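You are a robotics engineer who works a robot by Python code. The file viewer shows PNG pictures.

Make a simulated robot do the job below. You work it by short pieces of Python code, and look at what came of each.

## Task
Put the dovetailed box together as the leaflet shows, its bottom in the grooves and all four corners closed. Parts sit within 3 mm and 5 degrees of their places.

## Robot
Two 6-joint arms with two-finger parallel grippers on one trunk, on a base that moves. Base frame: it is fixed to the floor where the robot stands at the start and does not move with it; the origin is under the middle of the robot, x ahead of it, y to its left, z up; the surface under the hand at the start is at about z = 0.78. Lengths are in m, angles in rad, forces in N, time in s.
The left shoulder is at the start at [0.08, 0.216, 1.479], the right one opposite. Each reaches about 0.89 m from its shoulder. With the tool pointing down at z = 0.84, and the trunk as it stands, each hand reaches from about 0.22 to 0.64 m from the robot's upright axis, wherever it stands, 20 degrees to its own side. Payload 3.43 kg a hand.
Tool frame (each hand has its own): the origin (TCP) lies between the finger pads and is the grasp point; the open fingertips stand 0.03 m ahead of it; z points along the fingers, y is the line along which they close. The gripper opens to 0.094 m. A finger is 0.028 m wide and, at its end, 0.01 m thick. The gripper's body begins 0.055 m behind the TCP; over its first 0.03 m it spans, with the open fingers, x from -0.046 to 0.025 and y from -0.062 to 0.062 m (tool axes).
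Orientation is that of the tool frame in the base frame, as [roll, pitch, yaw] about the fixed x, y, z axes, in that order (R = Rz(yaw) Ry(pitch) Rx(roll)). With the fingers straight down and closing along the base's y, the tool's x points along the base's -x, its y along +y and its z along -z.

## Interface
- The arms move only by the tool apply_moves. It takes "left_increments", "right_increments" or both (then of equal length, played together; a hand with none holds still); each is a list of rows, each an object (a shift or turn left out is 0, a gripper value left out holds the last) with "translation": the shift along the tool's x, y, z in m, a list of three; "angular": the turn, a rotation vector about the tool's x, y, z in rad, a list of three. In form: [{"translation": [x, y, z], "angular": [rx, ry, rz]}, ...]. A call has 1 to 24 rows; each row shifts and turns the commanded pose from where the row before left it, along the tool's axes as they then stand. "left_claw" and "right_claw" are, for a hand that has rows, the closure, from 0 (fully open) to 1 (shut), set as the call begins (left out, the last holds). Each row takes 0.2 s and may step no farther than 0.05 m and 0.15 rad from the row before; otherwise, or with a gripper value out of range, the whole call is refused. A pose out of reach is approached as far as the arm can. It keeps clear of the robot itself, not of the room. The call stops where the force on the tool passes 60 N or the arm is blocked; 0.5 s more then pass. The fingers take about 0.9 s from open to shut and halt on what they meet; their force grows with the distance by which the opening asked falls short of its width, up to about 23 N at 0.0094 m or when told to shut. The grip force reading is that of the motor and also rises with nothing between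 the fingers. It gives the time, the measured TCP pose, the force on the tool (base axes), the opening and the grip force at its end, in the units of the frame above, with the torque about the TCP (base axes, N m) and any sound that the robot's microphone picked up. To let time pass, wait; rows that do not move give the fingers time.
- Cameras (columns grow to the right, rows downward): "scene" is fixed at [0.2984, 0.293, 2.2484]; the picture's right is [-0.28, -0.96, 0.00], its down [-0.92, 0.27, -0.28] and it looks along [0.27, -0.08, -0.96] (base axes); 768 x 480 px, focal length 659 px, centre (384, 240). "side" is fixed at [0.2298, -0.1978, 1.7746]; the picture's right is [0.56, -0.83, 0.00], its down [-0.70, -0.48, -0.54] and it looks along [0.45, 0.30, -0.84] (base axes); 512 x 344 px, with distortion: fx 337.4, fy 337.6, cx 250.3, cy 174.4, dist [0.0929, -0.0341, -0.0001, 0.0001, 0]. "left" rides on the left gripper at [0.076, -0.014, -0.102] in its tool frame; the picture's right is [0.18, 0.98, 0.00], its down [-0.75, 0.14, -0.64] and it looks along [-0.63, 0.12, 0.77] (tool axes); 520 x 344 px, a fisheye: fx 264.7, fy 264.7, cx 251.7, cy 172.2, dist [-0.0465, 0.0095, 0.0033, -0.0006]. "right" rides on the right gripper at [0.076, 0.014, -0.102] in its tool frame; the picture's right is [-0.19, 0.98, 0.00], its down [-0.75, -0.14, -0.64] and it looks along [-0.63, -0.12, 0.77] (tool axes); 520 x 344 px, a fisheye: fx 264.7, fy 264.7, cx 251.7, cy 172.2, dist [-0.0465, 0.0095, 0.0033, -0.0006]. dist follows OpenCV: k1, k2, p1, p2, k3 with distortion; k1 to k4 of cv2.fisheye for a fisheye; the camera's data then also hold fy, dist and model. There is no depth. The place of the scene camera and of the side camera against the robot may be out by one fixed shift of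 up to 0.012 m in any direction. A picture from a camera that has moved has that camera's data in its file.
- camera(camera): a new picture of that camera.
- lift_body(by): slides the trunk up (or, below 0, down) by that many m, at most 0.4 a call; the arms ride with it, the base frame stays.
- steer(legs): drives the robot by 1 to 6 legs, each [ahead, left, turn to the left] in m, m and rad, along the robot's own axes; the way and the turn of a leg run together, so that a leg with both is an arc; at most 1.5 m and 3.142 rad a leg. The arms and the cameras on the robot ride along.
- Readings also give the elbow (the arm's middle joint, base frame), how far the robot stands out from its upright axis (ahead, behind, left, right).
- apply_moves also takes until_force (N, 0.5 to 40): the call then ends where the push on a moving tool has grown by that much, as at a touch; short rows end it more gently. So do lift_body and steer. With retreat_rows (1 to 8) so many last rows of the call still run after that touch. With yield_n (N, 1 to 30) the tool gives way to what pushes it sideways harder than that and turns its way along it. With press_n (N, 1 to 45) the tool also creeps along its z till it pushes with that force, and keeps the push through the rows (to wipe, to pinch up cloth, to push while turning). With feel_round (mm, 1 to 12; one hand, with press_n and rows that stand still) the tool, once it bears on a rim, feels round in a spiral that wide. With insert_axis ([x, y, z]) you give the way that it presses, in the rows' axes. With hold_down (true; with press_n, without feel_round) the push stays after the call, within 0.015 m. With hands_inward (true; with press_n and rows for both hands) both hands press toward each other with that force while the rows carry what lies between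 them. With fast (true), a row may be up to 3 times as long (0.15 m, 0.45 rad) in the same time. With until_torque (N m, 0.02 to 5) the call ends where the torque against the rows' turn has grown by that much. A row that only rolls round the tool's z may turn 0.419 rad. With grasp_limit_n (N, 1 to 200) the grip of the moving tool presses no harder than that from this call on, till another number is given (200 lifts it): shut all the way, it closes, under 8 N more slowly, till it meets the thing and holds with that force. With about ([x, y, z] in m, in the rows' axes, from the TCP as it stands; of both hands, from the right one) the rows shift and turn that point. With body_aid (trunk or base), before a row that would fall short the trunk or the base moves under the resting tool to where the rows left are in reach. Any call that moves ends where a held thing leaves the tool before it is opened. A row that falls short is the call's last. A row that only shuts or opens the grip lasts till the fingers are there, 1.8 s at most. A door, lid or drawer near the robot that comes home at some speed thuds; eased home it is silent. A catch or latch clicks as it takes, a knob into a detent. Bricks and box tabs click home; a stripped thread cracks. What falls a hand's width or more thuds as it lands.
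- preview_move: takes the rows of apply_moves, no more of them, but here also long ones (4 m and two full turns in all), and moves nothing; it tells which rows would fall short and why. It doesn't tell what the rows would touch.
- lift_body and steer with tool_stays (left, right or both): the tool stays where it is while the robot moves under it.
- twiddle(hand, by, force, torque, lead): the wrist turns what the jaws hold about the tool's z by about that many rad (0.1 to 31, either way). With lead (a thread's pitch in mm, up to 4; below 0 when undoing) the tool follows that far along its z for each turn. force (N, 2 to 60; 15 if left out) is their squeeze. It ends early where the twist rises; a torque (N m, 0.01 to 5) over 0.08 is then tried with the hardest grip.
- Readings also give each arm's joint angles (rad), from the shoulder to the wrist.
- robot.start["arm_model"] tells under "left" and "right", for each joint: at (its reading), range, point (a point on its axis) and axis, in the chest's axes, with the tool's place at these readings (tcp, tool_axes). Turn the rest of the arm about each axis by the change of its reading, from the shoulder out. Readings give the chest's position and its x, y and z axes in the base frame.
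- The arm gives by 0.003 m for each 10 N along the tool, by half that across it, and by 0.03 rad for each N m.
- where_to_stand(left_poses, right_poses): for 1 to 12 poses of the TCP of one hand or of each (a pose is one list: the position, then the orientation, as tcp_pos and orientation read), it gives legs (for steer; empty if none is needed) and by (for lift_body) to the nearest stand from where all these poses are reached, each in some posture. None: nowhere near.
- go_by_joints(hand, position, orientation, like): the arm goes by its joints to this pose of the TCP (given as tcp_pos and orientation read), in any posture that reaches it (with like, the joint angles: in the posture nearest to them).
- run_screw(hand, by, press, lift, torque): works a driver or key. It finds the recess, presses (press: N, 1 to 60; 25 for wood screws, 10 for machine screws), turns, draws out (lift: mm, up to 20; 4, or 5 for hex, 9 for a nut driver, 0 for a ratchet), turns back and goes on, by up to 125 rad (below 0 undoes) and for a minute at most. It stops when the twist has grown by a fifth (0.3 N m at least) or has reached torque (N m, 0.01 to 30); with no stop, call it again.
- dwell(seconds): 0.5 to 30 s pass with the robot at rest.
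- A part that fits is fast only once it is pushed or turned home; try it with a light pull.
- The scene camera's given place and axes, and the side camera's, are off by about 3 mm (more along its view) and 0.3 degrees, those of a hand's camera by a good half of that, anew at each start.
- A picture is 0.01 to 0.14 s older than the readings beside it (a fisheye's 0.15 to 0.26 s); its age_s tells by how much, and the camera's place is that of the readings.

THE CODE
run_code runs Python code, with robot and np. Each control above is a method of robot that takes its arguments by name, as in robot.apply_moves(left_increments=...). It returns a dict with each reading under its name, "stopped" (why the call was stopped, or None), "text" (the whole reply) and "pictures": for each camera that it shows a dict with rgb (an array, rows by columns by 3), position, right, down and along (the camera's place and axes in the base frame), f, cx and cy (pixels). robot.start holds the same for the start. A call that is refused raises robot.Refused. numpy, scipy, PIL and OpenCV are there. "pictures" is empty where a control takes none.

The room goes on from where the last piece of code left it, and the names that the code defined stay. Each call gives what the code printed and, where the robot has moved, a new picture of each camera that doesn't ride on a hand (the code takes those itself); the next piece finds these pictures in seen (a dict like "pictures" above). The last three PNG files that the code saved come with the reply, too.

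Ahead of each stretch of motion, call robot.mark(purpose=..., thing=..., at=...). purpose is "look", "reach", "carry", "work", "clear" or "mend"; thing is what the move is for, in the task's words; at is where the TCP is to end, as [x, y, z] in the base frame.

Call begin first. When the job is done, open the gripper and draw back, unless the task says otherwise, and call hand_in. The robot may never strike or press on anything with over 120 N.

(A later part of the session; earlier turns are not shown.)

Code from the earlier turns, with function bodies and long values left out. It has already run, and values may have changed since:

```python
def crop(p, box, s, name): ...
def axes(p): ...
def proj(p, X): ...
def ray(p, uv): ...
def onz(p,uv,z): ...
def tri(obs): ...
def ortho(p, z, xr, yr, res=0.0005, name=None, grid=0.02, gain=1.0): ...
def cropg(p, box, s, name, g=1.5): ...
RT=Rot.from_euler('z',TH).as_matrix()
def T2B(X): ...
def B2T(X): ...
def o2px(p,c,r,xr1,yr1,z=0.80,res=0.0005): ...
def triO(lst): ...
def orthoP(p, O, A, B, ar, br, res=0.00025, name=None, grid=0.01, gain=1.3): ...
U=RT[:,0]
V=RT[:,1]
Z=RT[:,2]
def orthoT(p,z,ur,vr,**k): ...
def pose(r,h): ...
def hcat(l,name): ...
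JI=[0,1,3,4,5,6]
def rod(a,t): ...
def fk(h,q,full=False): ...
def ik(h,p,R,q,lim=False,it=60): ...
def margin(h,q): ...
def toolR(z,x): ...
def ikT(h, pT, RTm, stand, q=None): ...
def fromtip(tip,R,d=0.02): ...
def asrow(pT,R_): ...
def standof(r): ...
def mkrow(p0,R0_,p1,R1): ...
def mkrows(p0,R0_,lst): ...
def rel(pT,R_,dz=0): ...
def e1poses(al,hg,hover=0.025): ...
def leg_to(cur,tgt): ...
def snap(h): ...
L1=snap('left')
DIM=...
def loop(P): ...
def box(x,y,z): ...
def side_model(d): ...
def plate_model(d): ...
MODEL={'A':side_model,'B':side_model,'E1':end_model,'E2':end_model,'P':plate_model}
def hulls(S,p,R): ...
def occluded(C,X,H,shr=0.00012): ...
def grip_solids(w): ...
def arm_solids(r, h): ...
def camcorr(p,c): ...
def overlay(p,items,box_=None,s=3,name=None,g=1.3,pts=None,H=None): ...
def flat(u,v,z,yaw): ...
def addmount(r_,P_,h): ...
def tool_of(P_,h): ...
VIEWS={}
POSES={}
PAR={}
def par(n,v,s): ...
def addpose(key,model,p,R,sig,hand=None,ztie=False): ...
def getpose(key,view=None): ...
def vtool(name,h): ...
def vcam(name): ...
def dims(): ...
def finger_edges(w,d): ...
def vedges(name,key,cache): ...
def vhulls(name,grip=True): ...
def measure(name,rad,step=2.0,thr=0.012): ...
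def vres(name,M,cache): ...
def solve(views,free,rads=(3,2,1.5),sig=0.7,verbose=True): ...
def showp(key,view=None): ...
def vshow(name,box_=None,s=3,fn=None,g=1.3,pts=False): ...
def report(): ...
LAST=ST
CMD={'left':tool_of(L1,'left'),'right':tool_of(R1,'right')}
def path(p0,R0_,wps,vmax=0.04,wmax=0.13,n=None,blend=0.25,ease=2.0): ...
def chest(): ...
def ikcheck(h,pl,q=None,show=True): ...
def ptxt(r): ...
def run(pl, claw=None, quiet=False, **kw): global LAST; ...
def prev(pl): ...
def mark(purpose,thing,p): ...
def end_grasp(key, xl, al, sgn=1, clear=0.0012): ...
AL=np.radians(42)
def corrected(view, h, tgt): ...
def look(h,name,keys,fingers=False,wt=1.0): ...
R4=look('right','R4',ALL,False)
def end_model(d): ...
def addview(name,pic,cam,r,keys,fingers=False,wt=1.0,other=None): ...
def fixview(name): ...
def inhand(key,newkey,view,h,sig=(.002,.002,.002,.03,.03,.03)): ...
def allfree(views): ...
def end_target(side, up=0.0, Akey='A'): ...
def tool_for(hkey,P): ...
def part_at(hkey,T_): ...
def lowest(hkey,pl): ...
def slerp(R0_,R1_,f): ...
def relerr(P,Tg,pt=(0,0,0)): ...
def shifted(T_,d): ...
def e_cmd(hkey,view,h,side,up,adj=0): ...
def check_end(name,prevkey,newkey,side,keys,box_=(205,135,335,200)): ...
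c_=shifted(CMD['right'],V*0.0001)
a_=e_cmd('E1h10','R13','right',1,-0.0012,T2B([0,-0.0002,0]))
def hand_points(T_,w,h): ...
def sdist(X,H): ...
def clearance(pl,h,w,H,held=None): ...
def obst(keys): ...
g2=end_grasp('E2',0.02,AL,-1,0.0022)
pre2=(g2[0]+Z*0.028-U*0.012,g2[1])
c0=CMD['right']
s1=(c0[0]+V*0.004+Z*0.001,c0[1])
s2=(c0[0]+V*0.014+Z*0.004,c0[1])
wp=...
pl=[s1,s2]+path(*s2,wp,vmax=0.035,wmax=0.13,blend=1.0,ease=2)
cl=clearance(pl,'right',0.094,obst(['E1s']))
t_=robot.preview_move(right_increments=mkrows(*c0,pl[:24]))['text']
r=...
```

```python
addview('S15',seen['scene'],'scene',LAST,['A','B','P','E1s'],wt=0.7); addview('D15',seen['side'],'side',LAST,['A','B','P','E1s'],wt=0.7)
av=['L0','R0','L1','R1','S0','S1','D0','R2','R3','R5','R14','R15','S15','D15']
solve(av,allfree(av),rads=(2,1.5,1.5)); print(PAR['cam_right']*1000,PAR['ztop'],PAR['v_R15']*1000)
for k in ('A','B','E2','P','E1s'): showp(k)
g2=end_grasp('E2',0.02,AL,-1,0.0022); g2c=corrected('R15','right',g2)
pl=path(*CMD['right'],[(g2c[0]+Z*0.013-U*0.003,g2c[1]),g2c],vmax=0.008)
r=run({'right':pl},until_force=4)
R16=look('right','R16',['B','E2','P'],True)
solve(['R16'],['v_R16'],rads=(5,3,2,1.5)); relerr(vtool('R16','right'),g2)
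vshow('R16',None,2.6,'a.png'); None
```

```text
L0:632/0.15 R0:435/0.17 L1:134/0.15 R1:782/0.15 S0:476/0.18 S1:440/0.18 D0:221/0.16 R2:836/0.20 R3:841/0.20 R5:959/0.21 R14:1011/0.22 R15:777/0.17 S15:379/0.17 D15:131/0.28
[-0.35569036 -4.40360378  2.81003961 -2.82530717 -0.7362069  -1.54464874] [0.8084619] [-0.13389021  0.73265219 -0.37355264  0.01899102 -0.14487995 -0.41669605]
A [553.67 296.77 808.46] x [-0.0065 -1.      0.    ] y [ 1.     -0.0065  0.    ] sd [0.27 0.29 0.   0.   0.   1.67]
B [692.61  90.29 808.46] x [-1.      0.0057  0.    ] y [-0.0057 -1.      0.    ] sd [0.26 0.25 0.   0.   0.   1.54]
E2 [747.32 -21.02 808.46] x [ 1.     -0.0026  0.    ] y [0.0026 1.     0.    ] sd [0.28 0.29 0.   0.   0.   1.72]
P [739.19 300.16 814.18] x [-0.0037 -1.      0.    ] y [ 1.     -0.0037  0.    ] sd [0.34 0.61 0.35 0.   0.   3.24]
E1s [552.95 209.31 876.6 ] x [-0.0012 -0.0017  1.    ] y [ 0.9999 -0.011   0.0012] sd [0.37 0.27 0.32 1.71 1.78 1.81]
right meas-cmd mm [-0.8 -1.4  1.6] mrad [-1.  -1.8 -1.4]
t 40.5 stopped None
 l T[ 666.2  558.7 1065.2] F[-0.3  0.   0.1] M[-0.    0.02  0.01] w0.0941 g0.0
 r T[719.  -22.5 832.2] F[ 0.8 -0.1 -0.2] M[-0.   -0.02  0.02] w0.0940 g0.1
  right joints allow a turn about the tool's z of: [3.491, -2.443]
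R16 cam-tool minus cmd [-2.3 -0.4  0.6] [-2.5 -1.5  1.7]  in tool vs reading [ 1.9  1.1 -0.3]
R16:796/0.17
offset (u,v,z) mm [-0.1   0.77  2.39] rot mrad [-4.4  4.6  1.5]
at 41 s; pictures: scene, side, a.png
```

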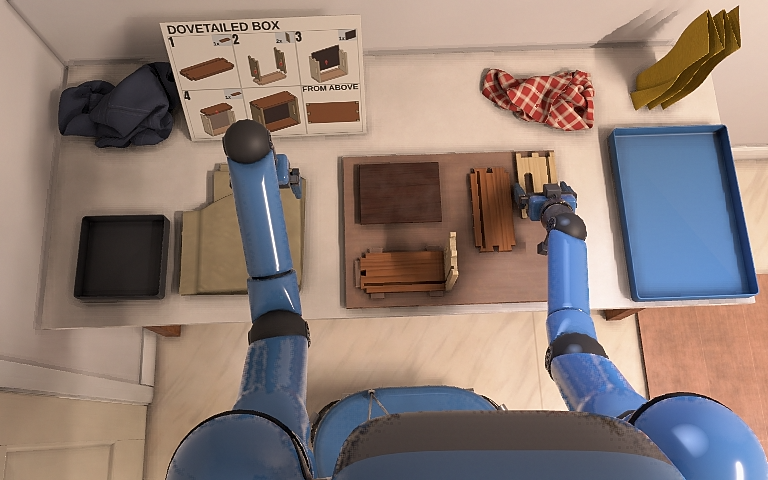

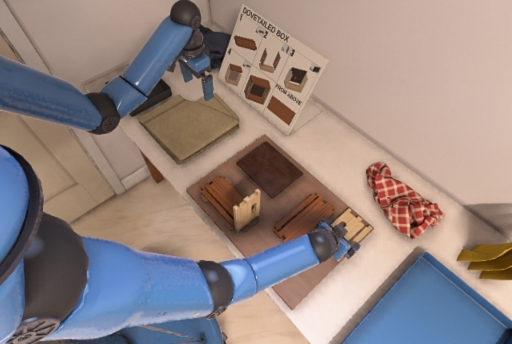

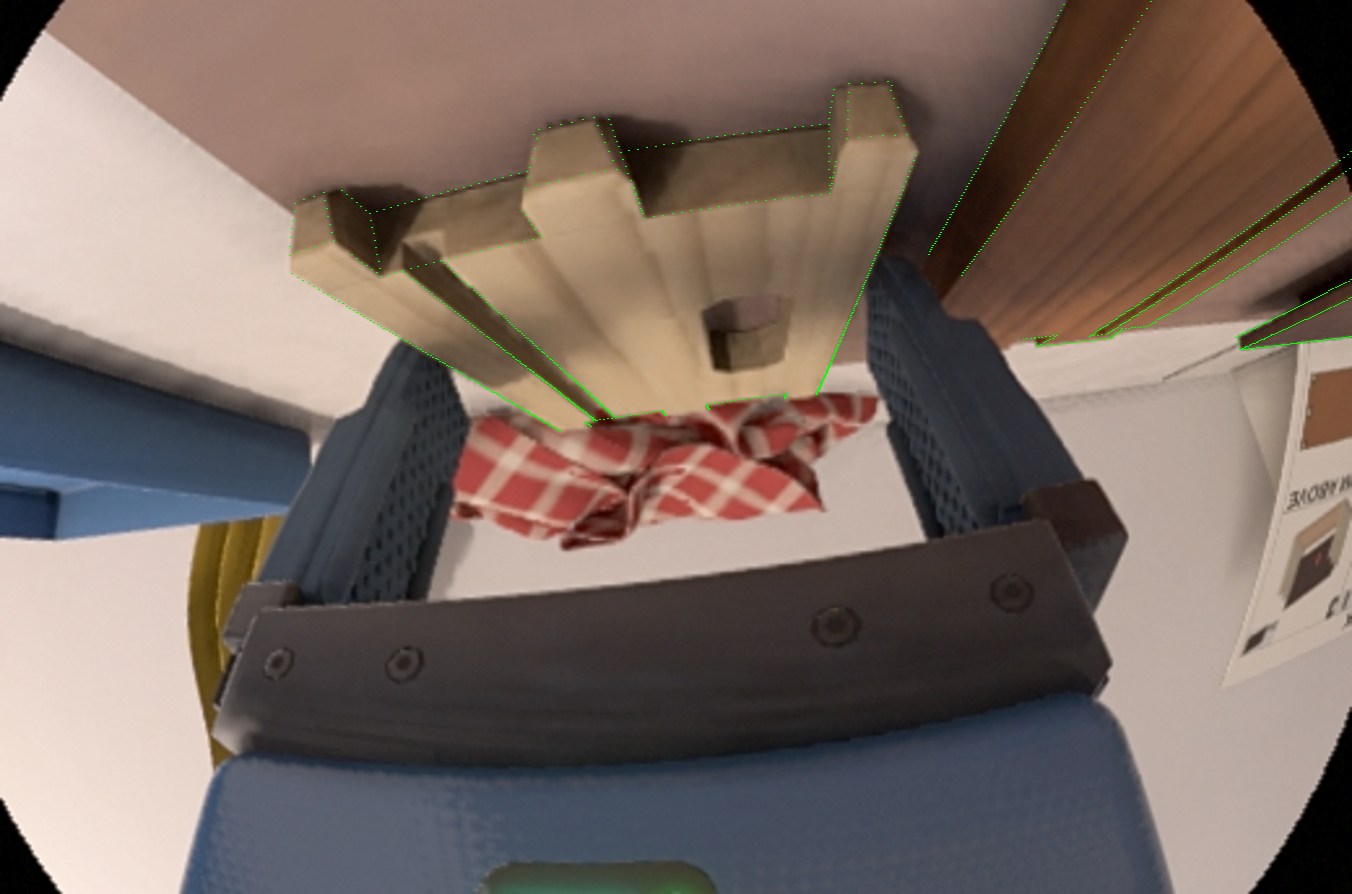

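```python
g2c=corrected('R16','right',g2)
r=run({'right':[g2c]*2},until_force=4)
r=run({'right':[CMD['right']]},claw={'right':1.0})
inhand('E2','E2h','R16','right',sig=(.003,.002,.003,.03,.03,.03))
R17=look('right','R17',['B','P','E2h'],False)
solve(['R17'],['v_R17','p_E2h'],rads=(10,7,5,3,2,1.5)); print(PAR['v_R17']*1000,getpose('E2h')); showp('E2h','R17')
ims=[]
for vn in ('R2','R4','R16'):
    ims.append(orthoT(vcam(vn),0.7965,(0.64,0.86),(0.18,0.44),res=0.0006,grid=0.02,gain=2.2))
hcat(ims,'a.png')
cropg(R4,(70,170,230,215),8,'b.png',2.0); cropg(R17,(440,85,520,150),10,'c.png',2.2)
```

```text
right meas-cmd mm [-0.5 -0.2  1.6] mrad [-3.9  2.7  1.3]
t 41.1 stopped None
 l T[ 665.8  558.9 1065.3] F[ 0.7 -0.  -0.5] M[-0.02  0.01  0.01] w0.0941 g0.1
 r T[719.4 -22.1 829.8] F[-0.2  0.8  1.7] M[ 0.13 -0.01  0.  ] w0.0940 g0.0
  right joints allow a turn about the tool's z of: [3.491, -2.443]
right meas-cmd mm [-0.2 -0.3  1.5] mrad [-2.4 -0.3  4.7]
t 42.3 stopped None
 l T[ 666.   558.7 1065.3] F[-0.5 -0.6  0.2] M[ 0.03  0.01 -0.01] w0.0941 g0.0
 r T[719.6 -22.2 829.7] F[-0.6  0.1  1.7] M[-0.01 -0.04 -0.03] w0.0893 g22.9
  left_mean force: [0.17, 0.09, 0.07]
  right_mean force: [-0.15, 0.1, 0.94]
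  right joints allow a turn about the tool's z of: [3.491, -2.443]
R17 cam-tool minus cmd [-1.6 -0.1  2.2] [-3.2  4.   5. ]  in tool vs reading [ 0.6  0.2 -1.4]
R17:747/0.17
[ 0.68623219  0.12122522  0.47083838  0.65358716  0.51121645 -0.83665013] (array([-0.00847304, -0.00033734,  0.03516532]), array([[-7.46622701e-01, -1.39441849e-03, -6.65246269e-01],
       [-4.89476741e-04,  9.99998684e-01, -1.54673879e-03],
       [ 6.65247551e-01, -8.29207716e-04, -7.46622400e-01]]))
E2h [748.49 -22.28 808.69] x [1.     0.0015 0.0025] y [-1.5e-03  1.0e+00 -3.0e-04] sd [0.1  0.1  0.07 1.44 0.96 1.41]
at 42 s; pictures: scene, side, a.png, b.png, c.png
```

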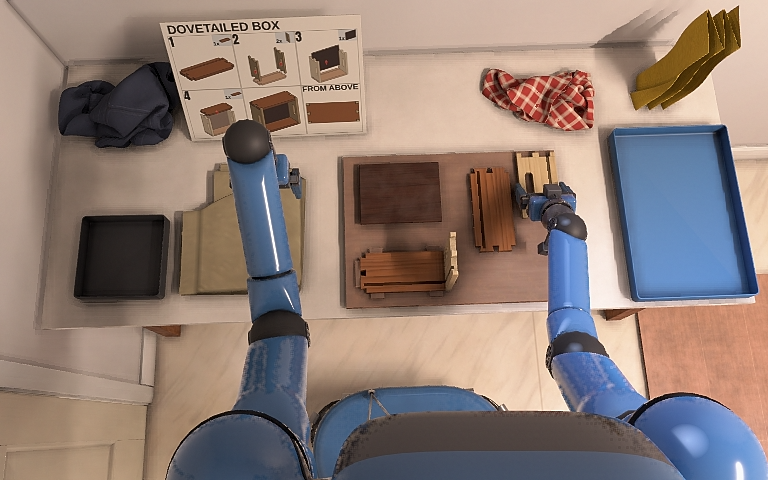

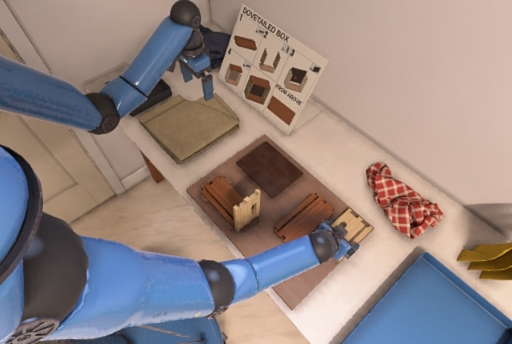

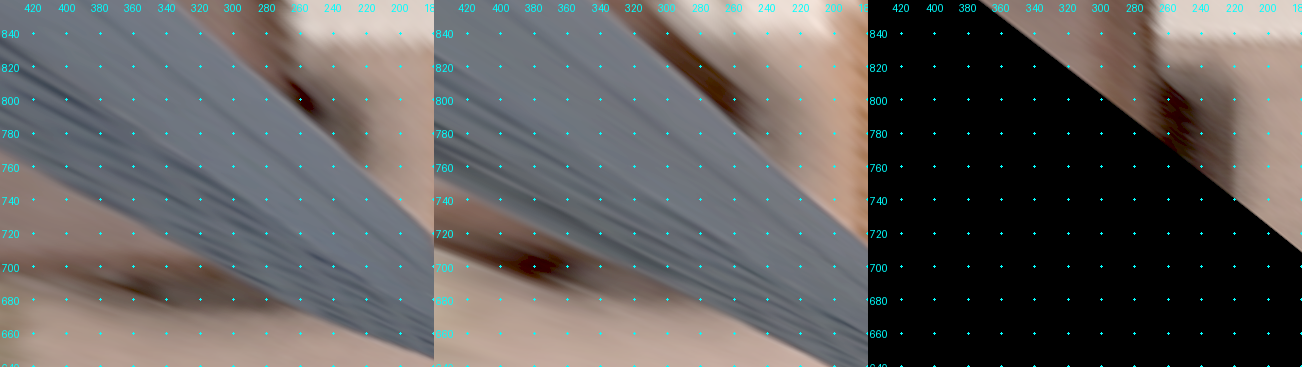

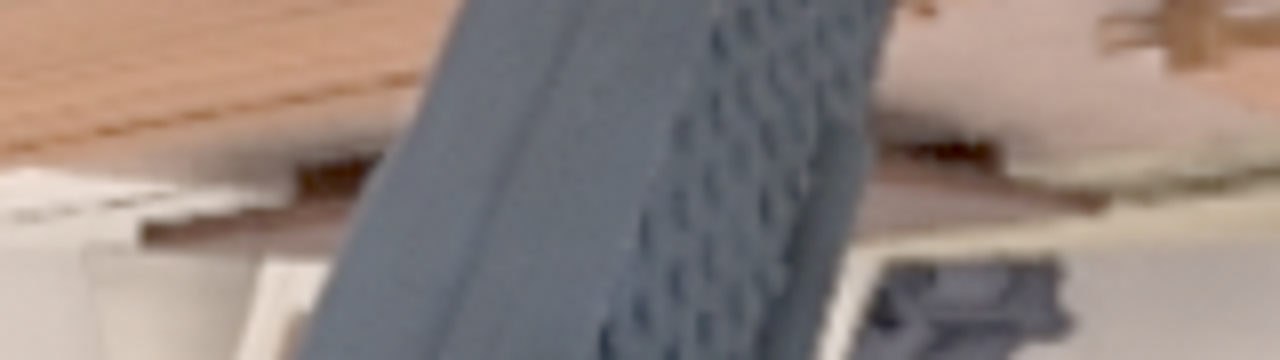

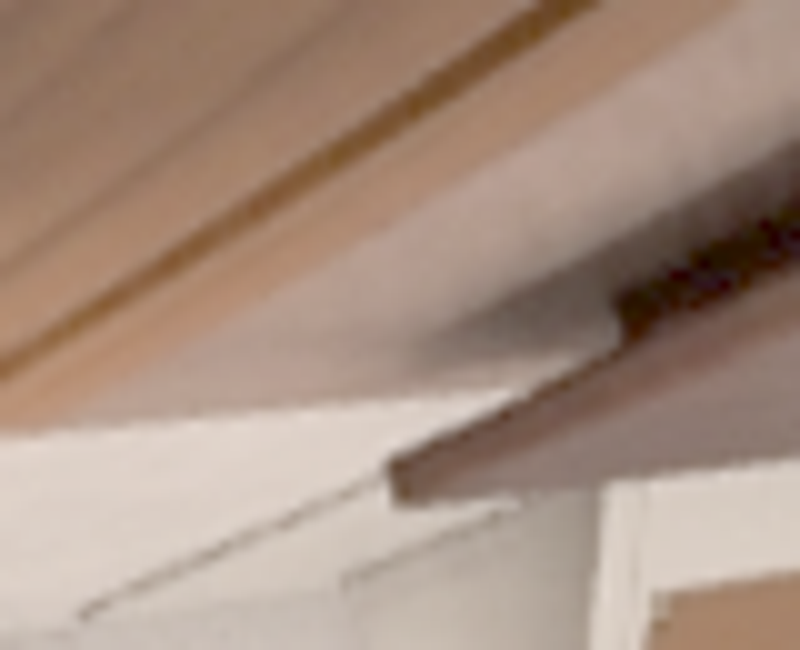

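```python
X,e=tri([(vcam('R4'),np.array([107.1,191.0])),(vcam('R17'),np.array([501.7,115.5]))]); print(B2T(X),e)
print(B2T(onz(vcam('R17'),(501.7,115.3),0.7965)))
c4=vcam('R4'); d=B2T(ray(c4,(195,189.4))); c=B2T(c4['position'])
for v in (0.33,0.345,0.36,0.375): print(c+d*(v-c[1])/d[1])
# table height from the mat's edge in R2 / R15
cropg(VIEWS['R2']['pic'],(0,0,110,75),8,'a.png',1.3)
cropg(L1,(100,0,260,170),7,'b.png',1.5)
```

```text
[0.79168189 0.23831583 0.79879761] [array([-0.1, -0.1]), array([0.2, 0. ])]
[0.799317   0.24769217 0.7965    ]
[0.67150766 0.33       0.80399591]
[0.67711303 0.345      0.80234227]
[0.68271839 0.36       0.80068863]
[0.68832376 0.375      0.799035  ]
at 42 s; pictures: a.png, b.png
```

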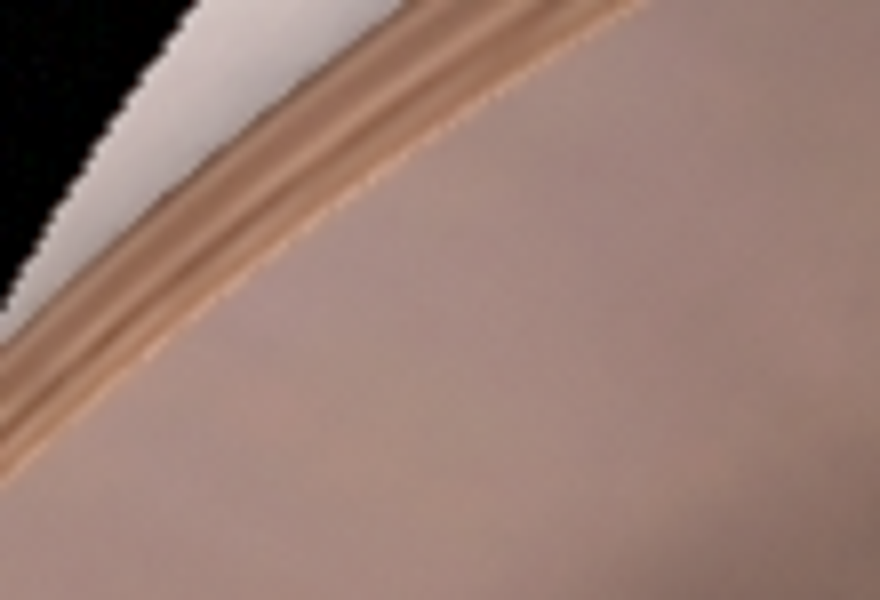

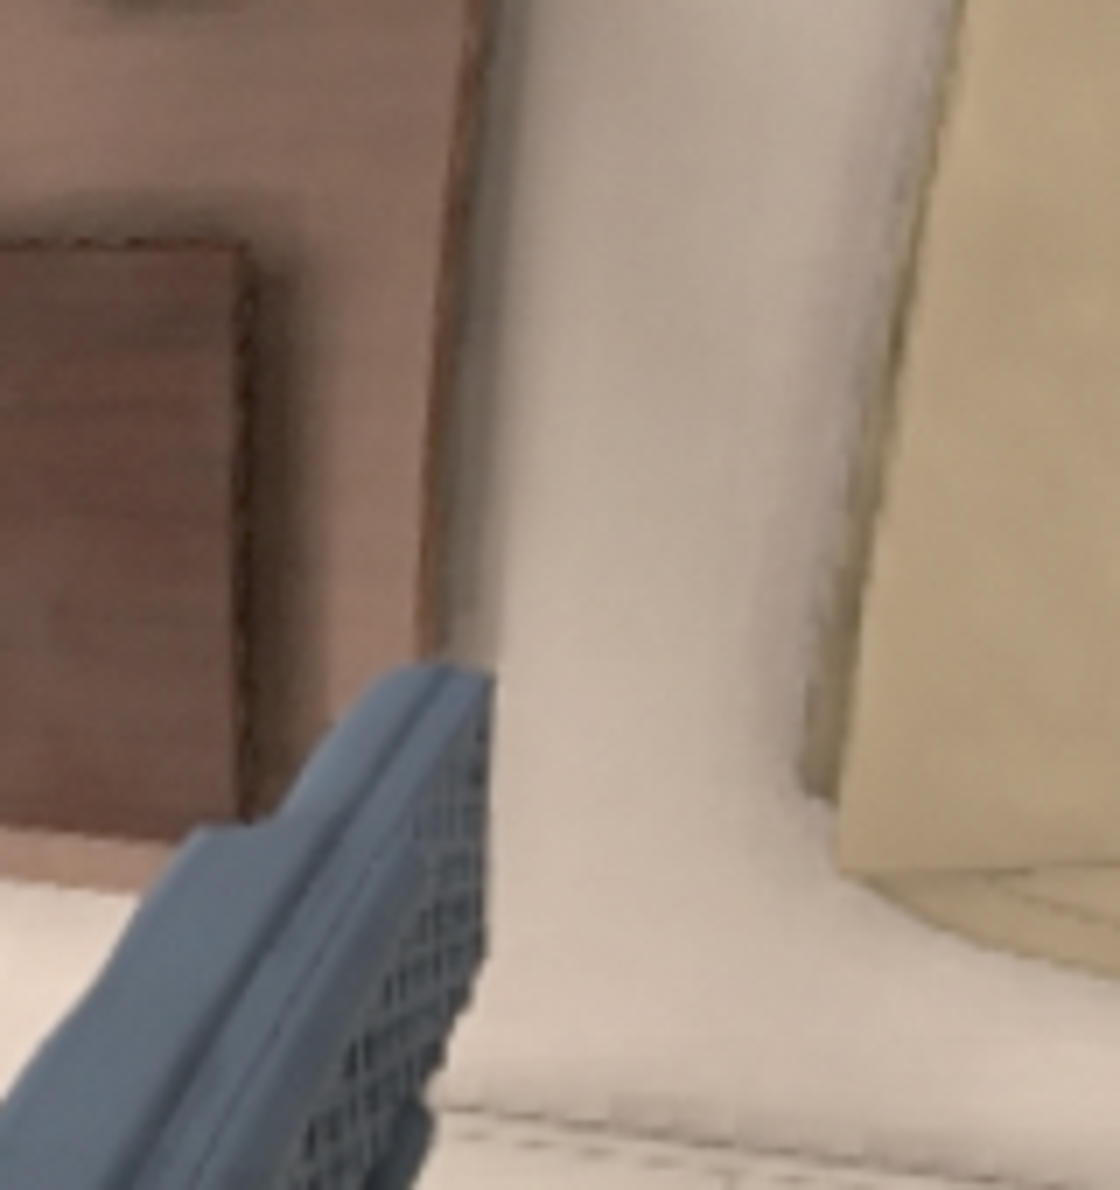

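```python
ims=[]
for vn,h in (('L1','left'),('R1','right')):
    p,Rm=vtool(vn,h)
    ims.append(orthoP(vcam(vn),p+Rm[:,0]*0.0125,Rm[:,2],Rm[:,1],(-0.09,0.04),(-0.085,0.085),res=0.00025,gain=2.0,grid=0.01))
hcat(ims,'a.png')
cropg(seen['scene'],(500,170,620,280),8,'b.png',1.3); cropg(seen['side'],(160,20,240,110),9,'c.png',1.3)
```

```text
at 42 s; pictures: a.png, b.png, c.png
```

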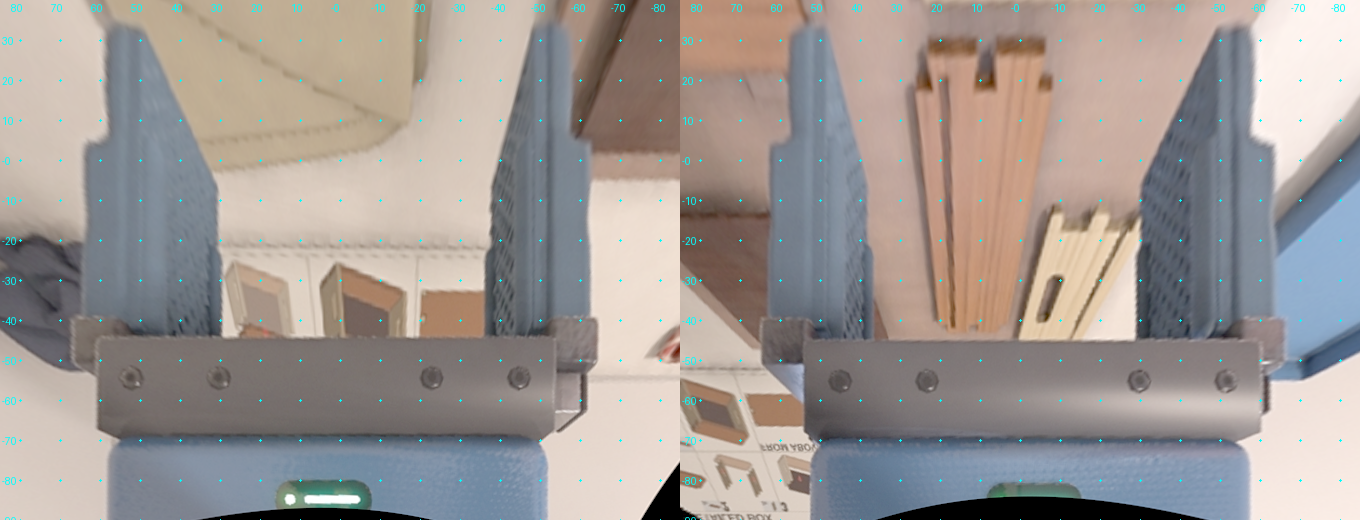

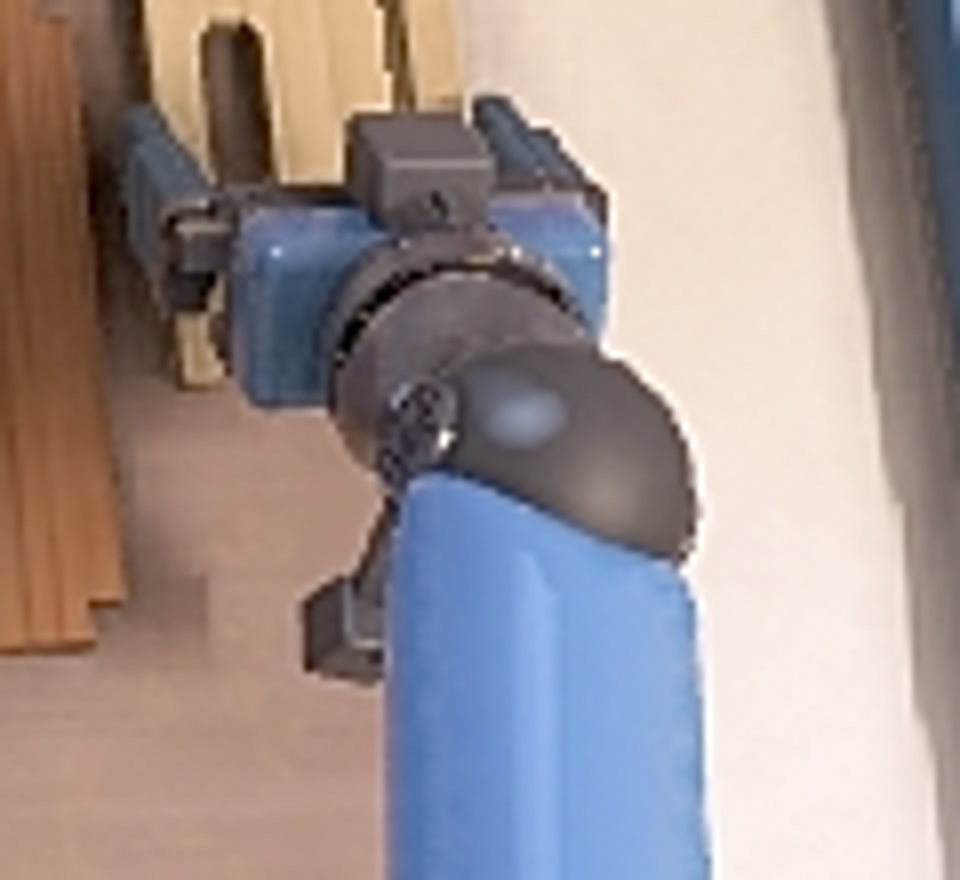

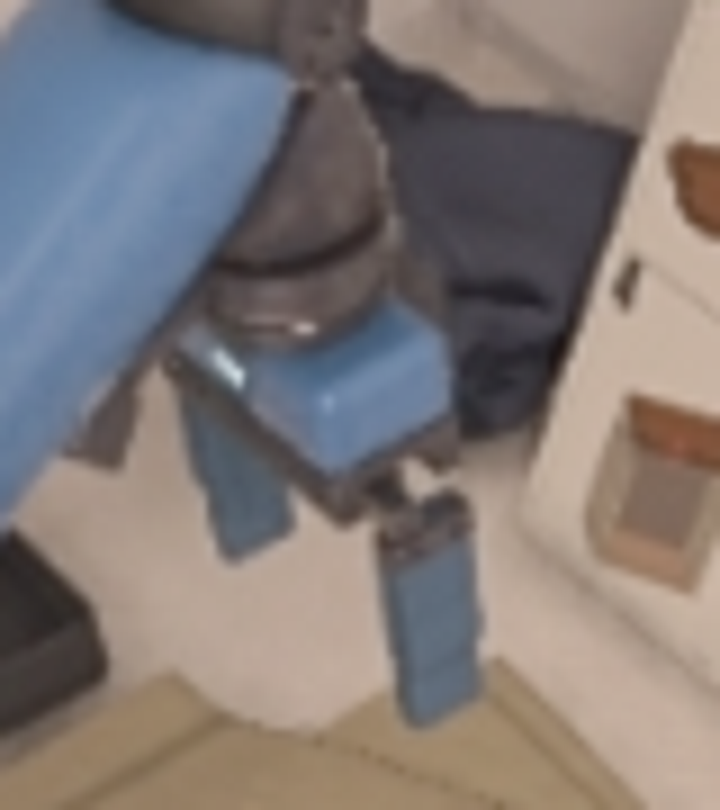

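```python
ZM=PAR['ztop'][0]-0.012
def scoop(th,w,ins,clear=0.0005,dv=0.0):
    p,R=getpose('P'); a=R[:,1]; l=-R[:,0]; s,c=np.sin(th),np.cos(th)
    Rg=toolR(a*c-Z*s,l); edge=p-a*DIM['Wp']/2+l*dv
    inner=edge+a*ins; inner[2]=ZM+clear+0.010*c
    return inner-0.03*Rg[:,2]+Rg[:,1]*w/2,Rg
def toT(T_): return B2T(T_[0]),RT.T@T_[1]
cs=B2T(LAST['chest position']); print(cs)
for w in (0.066,0.094):
  for dz in (0,-0.04,-0.08):
    for ins in (-0.006,0.007):
        q,e=ikT('left',*toT(scoop(np.radians(17),w,ins)),(cs[0],cs[1],0,cs[2]+dz),q=np.array([-0.5,0.0,0.6,0.0,0.4,-1.5])); print(w,dz,ins,np.round(q,2),round(e,4))
pa,Ra=getpose('A')
def plate_target(up=0.0):
    p,R=getpose('A'); y=-R[:,2]; x=R[:,0]; z=np.cross(x,y)   # plate's +y (far edge) goes down, its top face looks to +u
    gc=-0.045+(DIM['g0']+DIM['g1'])/2
    return p+R[:,1]*gc+z*DIM['tp']/2+R[:,2]*(0.068+up),np.c_[x,y,z]
print(RT.T@plate_target()[1])
Rv=toolR([0,0,-1],[0,1,0])
for su,sv,cz in ((cs[0],cs[1],cs[2]),(cs[0],cs[1],1.508),(0.0,cs[1],1.508),(-0.04,cs[1],1.478),(-0.06,cs[1],1.478),(0.0,0.38,1.478),(cs[0],0.45,1.478)):
    out=''
    for up in (0.16,0.14,0.07,0.0):
        q,e=ikT('left',[0.527,0.297,0.8085+0.140+up+0.022],Rv,(su,sv,0,cz),q=np.array([-0.5,0.3,1.2,0.0,-1.8,-1.1])); out+=' | %.2f m%.2f el%.2f%s'%(up,margin('left',q).min(),q[2],'!' if e>1e-3 else '')
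    print(np.round((su,sv,cz),3),out)
```

```text
[0.09159979 0.28299183 1.4777    ]
0.066 0 -0.006 [-0.62  0.2   0.71  1.16  0.65 -2.43] 0.0
0.066 0 0.007 [-0.6   0.25  0.64  1.1   0.65 -2.38] 0.0
0.066 -0.04 -0.006 [-0.62  0.09  1.02  1.43  0.6  -2.76] 0.0
0.066 -0.04 0.007 [-0.6   0.12  0.98  1.4   0.58 -2.74] 0.0
0.066 -0.08 -0.006 [-0.62  0.02  1.25  1.66  0.59 -3.04] 0.0
0.066 -0.08 0.007 [-0.6   0.05  1.21  1.64  0.57 -3.03] 0.0
0.094 0 -0.006 [-0.62  0.17  0.82  1.24  0.62 -2.54] 0.0
0.094 0 0.007 [-0.6   0.21  0.76  1.2   0.61 -2.5 ] 0.0
0.094 -0.04 -0.006 [-0.62  0.07  1.09  1.5   0.58 -2.85] 0.0
0.094 -0.04 0.007 [-0.6   0.11  1.05  1.48  0.57 -2.84] 0.0
0.094 -0.08 -0.006 [-0.62  0.02  1.3   1.72  0.59 -3.12] 0.0
0.094 -0.08 0.007 [-0.6   0.05  1.26  1.72  0.57 -3.12] 0.0
[[-0.00649505  0.          0.99997891]
 [-0.99997891  0.         -0.00649505]
 [ 0.         -1.          0.        ]]
[0.092 0.283 1.478]  | 0.16 m-0.31 el1.99 | 0.14 m-0.25 el1.97 | 0.07 m-0.05 el1.85 | 0.00 m0.16 el1.69
[0.092 0.283 1.508]  | 0.16 m-0.22 el1.95 | 0.14 m-0.16 el1.92 | 0.07 m0.04 el1.78 | 0.00 m0.26 el1.60
[0.    0.283 1.508]  | 0.16 m-0.11 el1.64 | 0.14 m-0.05 el1.60 | 0.07 m0.14 el1.46 | 0.00 m0.35 el1.26
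[-0.04   0.283  1.478]  | 0.16 m-0.11 el1.51 | 0.14 m-0.06 el1.48 | 0.07 m0.12 el1.36 | 0.00 m0.33 el1.17
[-0.06   0.283  1.478]  | 0.16 m-0.07 el1.42 | 0.14 m-0.02 el1.39 | 0.07 m0.16 el1.26 | 0.00 m0.38 el1.06
[0.    0.38  1.478]  | 0.16 m-0.09 el1.46 | 0.14 m-0.04 el1.43 | 0.07 m0.15 el1.30 | 0.00 m0.35 el1.11
[0.092 0.45  1.478]  | 0.16 m-0.14 el1.58 | 0.14 m-0.09 el1.55 | 0.07 m0.10 el1.43 | 0.00 m0.30 el1.25
at 42 s; pictures: none, as the robot has not moved
```

```python
Rdn=toolR([0,0,-1],[0,1,0])
tests=[('left',[0.527,0.297,0.9705+0.155],Rdn,[-0.5,0.5,1.2,0,-1.8,-1.1]),('left',[0.527,0.297,0.9705],Rdn,[-0.5,0.5,1.2,0,-1.8,-1.1]),
       ('right',[0.655,0.09,0.828],toolR([0,0,-1],[-1,0,0]),[0,0.5,0.8,0,-1.3,0]),('left',[0.553,0.297,0.965],Rdn,[-0.5,0.5,1.2,0,-1.8,-1.1])]
res=[]
for hd in (0,0.2,0.4,0.6,0.8):
  for su in (-0.12,-0.08,-0.04,0.0,0.04,0.09):
    for sv in (0.28,0.34,0.40,0.46):
      for cz in (1.478,1.505):
        ms=[]
        for h,p,R_,q0 in tests:
            q0=np.array(q0,float); q0[0]+=(-hd if h=='left' else hd)
            q,e=ikT(h,p,R_,(su,sv,hd,cz),q=q0); m=margin(h,q); m[2]-=0.3; ms.append(m.min() if e<1e-3 else -1)
        res.append((min(ms),hd,su,sv,cz,np.round(ms,2)))
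res.sort(key=lambda x:-x[0])
for x in res[:10]: print(np.round(x[:5],3),x[5])
print('plate only, heading 0')
for x in sorted([x for x in res if x[1]==0],key=lambda x:-min(x[5][:2]))[:8]: print(np.round(x[:5],3),x[5])
```

```text
[0.06  0.4   0.04  0.34  1.505] [0.06 0.46 0.38 0.13]
[0.05  0.8   0.09  0.28  1.505] [0.06 0.44 0.69 0.05]
[0.042 0.6   0.09  0.34  1.505] [0.04 0.51 0.71 0.25]
[0.042 0.2   0.09  0.46  1.505] [0.04 0.51 0.27 0.3 ]
[0.036 0.4   0.09  0.4   1.505] [0.04 0.5  0.61 0.31]
[0.029 0.6   0.04  0.28  1.478] [0.03 0.47 0.65 0.12]
[0.022 0.4   0.    0.28  1.478] [0.02 0.48 0.32 0.18]
[-0.002  0.4    0.04   0.28   1.505] [-0.    0.45  0.44  0.45]
[-0.003  0.8    0.09   0.28   1.478] [-0.    0.44  0.59  0.31]
[-0.007  0.4    0.04   0.34   1.478] [-0.01  0.44  0.57  0.34]
plate only, heading 0
[-1.     0.    -0.08   0.34   1.505] [ 0.12  0.23 -1.   -1.  ]
[-1.     0.     0.     0.46   1.505] [ 0.11  0.25 -1.   -1.  ]
[-1.     0.    -0.04   0.4    1.505] [ 0.1  0.3 -1.  -1. ]
[-1.     0.    -0.12   0.28   1.478] [ 0.09  0.24 -1.   -1.  ]
[-1.     0.    -0.08   0.28   1.505] [ 0.05  0.49 -1.    0.17]
[-1.     0.    -0.08   0.34   1.478] [ 0.05  0.41 -1.   -0.12]
[-1.     0.     0.     0.46   1.478] [ 0.04  0.42 -1.    0.1 ]
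[-1.     0.    -0.04   0.4    1.478] [ 0.03  0.46 -1.    0.14]
at 42 s; pictures: none, as the robot has not moved
```

```python
def hand_points(T_,w,h):
    p,R=T_; sy=1 if h=='right' else -1; P=[]
    for s in (1,-1):
        for z,th in [(0.03,0.010),(0.015,0.010)]+[(z,0.015) for z in np.arange(0.003,-0.04,-0.004)]+[(z,0.0165) for z in (-0.04,-0.045,-0.05,-0.055,-0.07)]:
            P+=[(x,s*(w/2+y),z) for x in (-0.014,0.014) for y in (0,th)]
    P+=[(x,y,z) for x in (-0.025,0.025) for y in np.linspace(-0.048,0.048,5) for z in (-0.055,-0.085,-0.11)]
    P+=[(-0.046,y,z) for y in (-0.02,0.02) for z in (-0.055,-0.085,-0.11)]
    P+=[(0.047*np.cos(a),0.047*np.sin(a),z) for a in np.arange(0,6.28,0.5) for z in (-0.11,-0.14,-0.17,-0.205,-0.24)]
    P+=[(0.076+a,0.014*sy+b,-0.102+c) for a in (-.02,.025) for b in(-.022,.022) for c in (-.03,.012)]
    return np.array(P)@R.T+p
TS=np.radians(17); WS=0.066
sc_pre=scoop(TS,WS,-0.008,0.014); c0=CMD['left']
wp=[(T2B([0.63,0.40,0.99]),slerp(c0[1],sc_pre[1],0.65)),(sc_pre[0]+Z*0.04,sc_pre[1]),sc_pre]
pl=path(*c0,wp,vmax=0.035,wmax=0.13,blend=1.0,ease=2.5)
q=ikcheck('left',pl); print(clearance(pl,'left',0.08,obst(['E1s']))); print(clearance(pl,'left',0.066,obst(['A','P'])))
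print([clearance([scoop(TS,WS,i,0.0)],'left',WS,obst(['A']))[0] for i in (-0.008,-0.004,0,0.007)])
prev({'left':pl+[scoop(TS,WS,0.007)]})
```

```text
left n 19 margin 0.02 at(row,joint)(0, 5) err 0.0000 maxdq 0.27 q [-0.63  0.15  0.85 -1.88 -0.63  0.58]
[264 257 246 232 213 195 179 163 148 134 117 103  79  64  56  51  45  45
  45]
[218 211 200 190 179 169 159 150 140 131 120 107  92  76  61  42  22  11
   8]
[np.int64(0), np.int64(2), np.int64(2), np.int64(3)]
every row is in reach
at 42 s; pictures: scene, side
```

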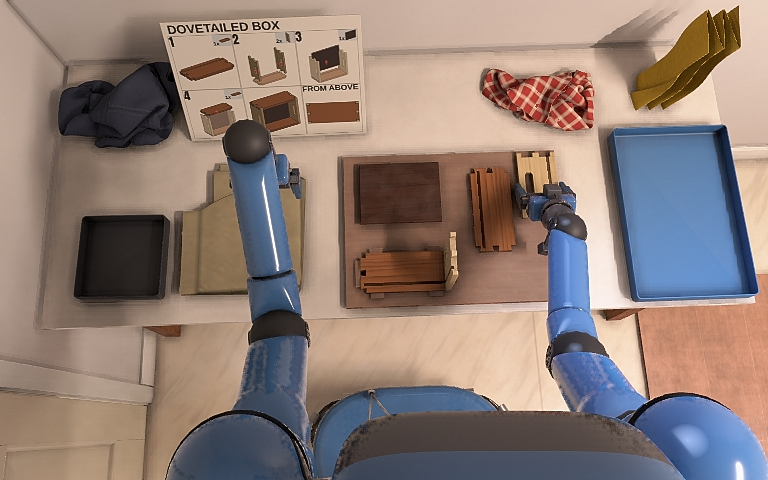

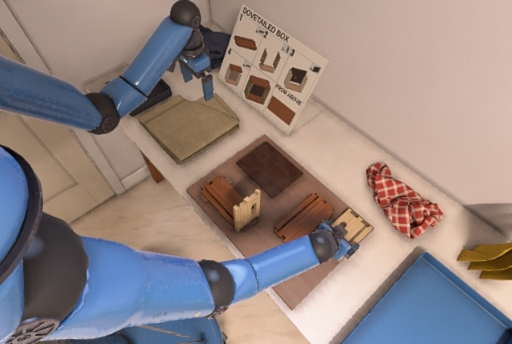

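```python
mark('reach','bottom of the box',scoop(TS,WS,0.007)[0])
r=run({'left':pl},claw={'left':1-WS/0.094})
L2=look('left','L2',['A','B','P','E1s'],True)
solve(['L2'],['v_L2'],rads=(6,4,3,2,1.5)); print(PAR['v_L2']*1000)
cropg(L2,(0,0,520,344),2.6,'l.png',1.4); vshow('L2',None,2.6,'a.png'); None
```

```text
left meas-cmd mm [-2.5  1.1  0.8] mrad [ 2.  -7.5 -2.5]
t 46.6 stopped None
 l T[636.8 301.6 861.2] F[ 0.3 -1.4 -1. ] M[-0.    0.02 -0.03] w0.0659 g0.1
 r T[719.6 -22.2 829.7] F[2.  0.7 0.9] M[ 0.02  0.05 -0.04] w0.0893 g23.1
  left joints allow a turn about the tool's z of: [3.491, -2.443]
L2 cam-tool minus cmd [-4.   1.2 -1.4] [ 1.2 -7.3 -0.9]  in tool vs reading [ 0.1 -2.6 -0.7]
L2:288/0.20
[-0.13633591  0.0209337  -0.59547179 -0.39522248  0.02953017 -1.15345658]
at 47 s; pictures: scene, side, l.png, a.png
```

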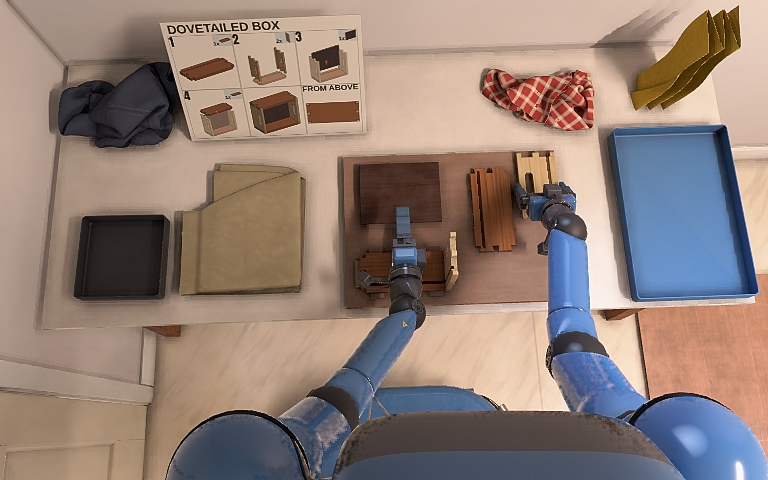

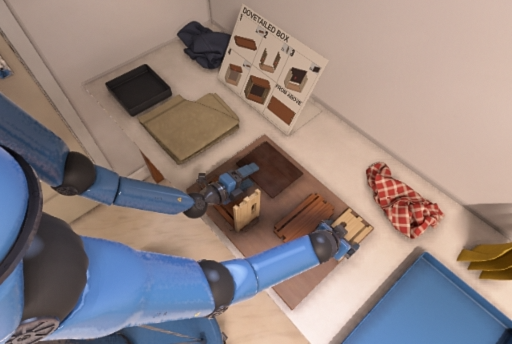

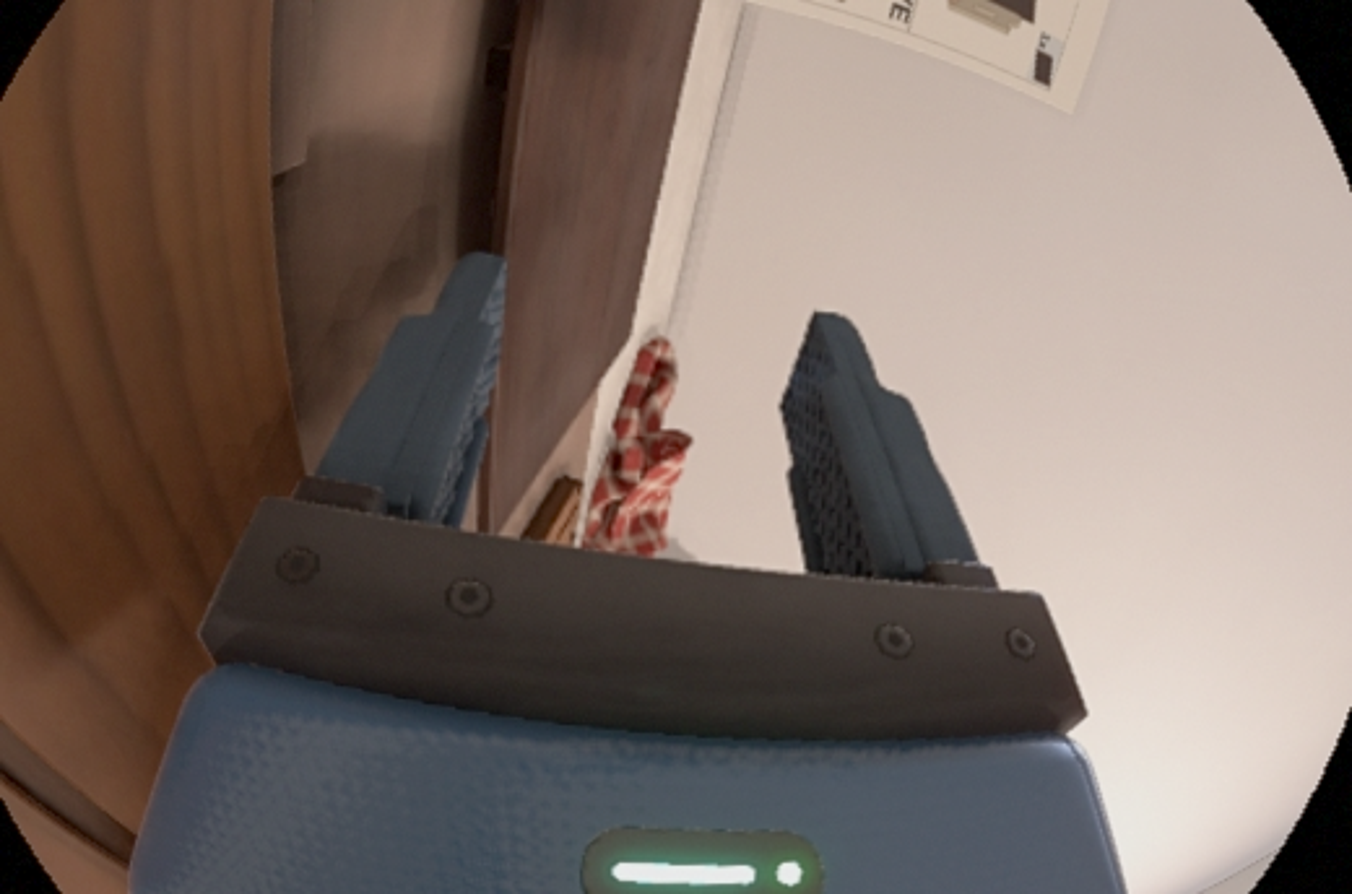

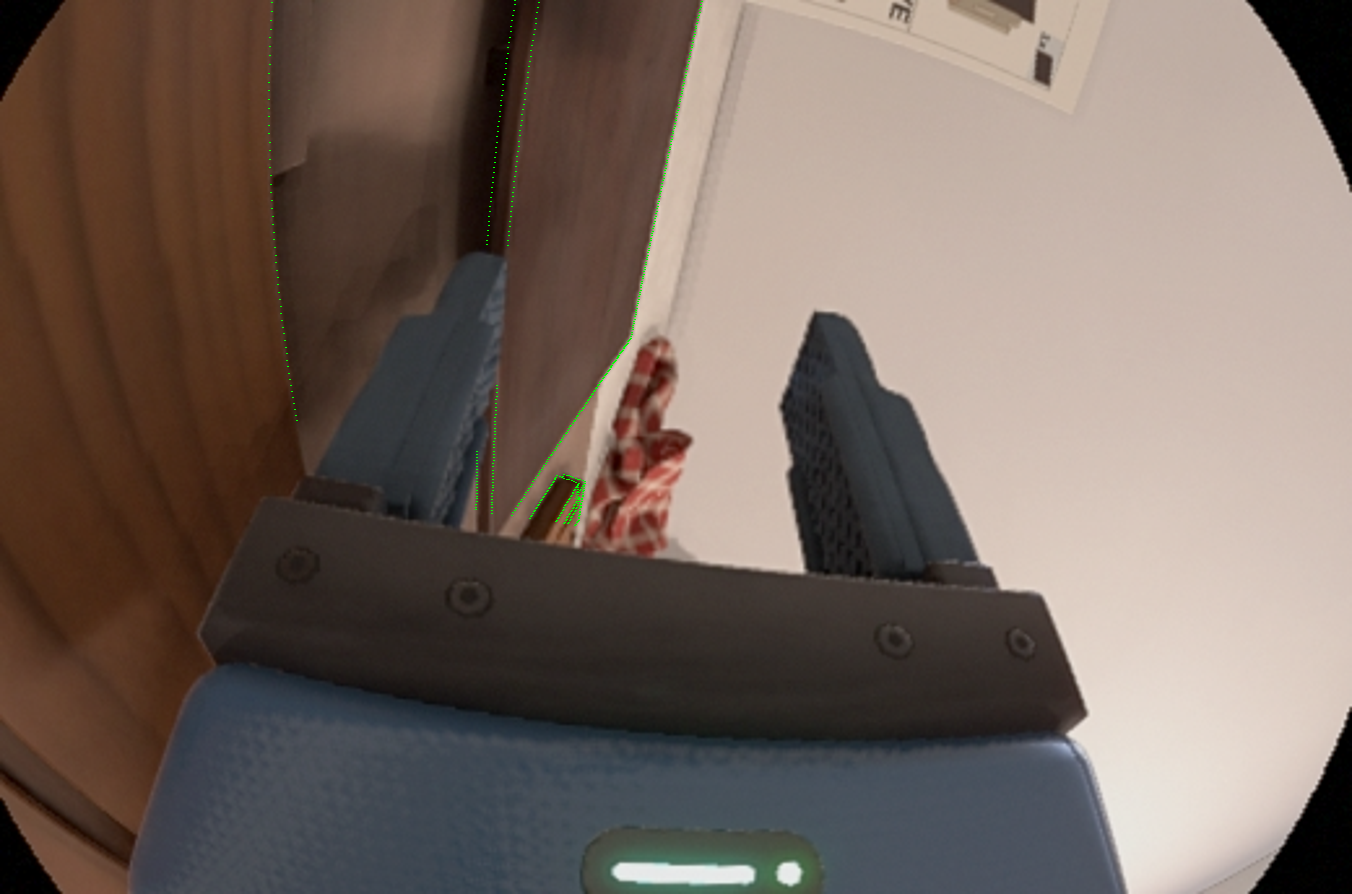

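```python
solve(['L0','L1','L2'],['v_L0','v_L1','v_L2','cam_left'],rads=(2,1.5)); print(PAR['cam_left']*1000,PAR['v_L2']*1000)
a_=corrected('L2','left',scoop(TS,WS,-0.004,0.004)); b_=corrected('L2','left',scoop(TS,WS,-0.003,-0.0035))
pl=path(*CMD['left'],[a_],n=2,ease=0.1)+path(*a_,[b_],n=5,ease=0.1)
r=run({'left':pl},until_force=2.5)
L3=look('left','L3',['A','B','P','E1s'],True)
solve(['L3'],['v_L3'],rads=(4,3,2,1.5)); print(PAR['v_L3']*1000); relerr(vtool('L3','left'),scoop(TS,WS,0,0))
cropg(L3,(90,60,270,215),6,'l.png',1.8)
```

```text
L0:630/0.15 L1:133/0.15 L2:287/0.19
[ 1.86496607  0.3101129  -1.20266671 -0.77386504 -0.5560254  -3.0046205 ] [-0.11046464  0.03204426 -0.48364026 -0.31148451  0.0464539  -0.85737442]
left meas-cmd mm [-2.8 -0.4  5.3] mrad [ 2.8 -4.2 -5.9]
t 48.2 stopped stopped in row 5 (left hand): the force on the tool changed by as much as was asked; the commanded pose now lies on the row's line, as far along as the tool got
 l T[645.3 299.1 848.3] F[-0.7  0.3  1.3] M[-0.02  0.03  0.  ] w0.0656 g0.0
 r T[719.3 -22.1 829.7] F[-0.2  0.4  0.3] M[-0.1   0.08  0.01] w0.0893 g23.3
  left joints allow a turn about the tool's z of: [3.665, -2.269]
  stopped in row 5 (left hand): the force on the tool changed by as much as was asked; the commanded pose now lies on the row's line, as far along as the tool got
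L3 cam-tool minus cmd [-2.4  0.2 -0.9] [-0.5 -0.4  5.5]  in tool vs reading [ 0.2 -1.6 -2. ]
L3:318/0.29
[ 0.15403363 -0.62988399 -0.12436404  0.51191196  0.41348466 -0.17280445]
offset (u,v,z) mm [-3.56 -1.17  0.91] rot mrad [ 1.7  3.8 -1.3]
at 48 s; pictures: scene, side, l.png
```

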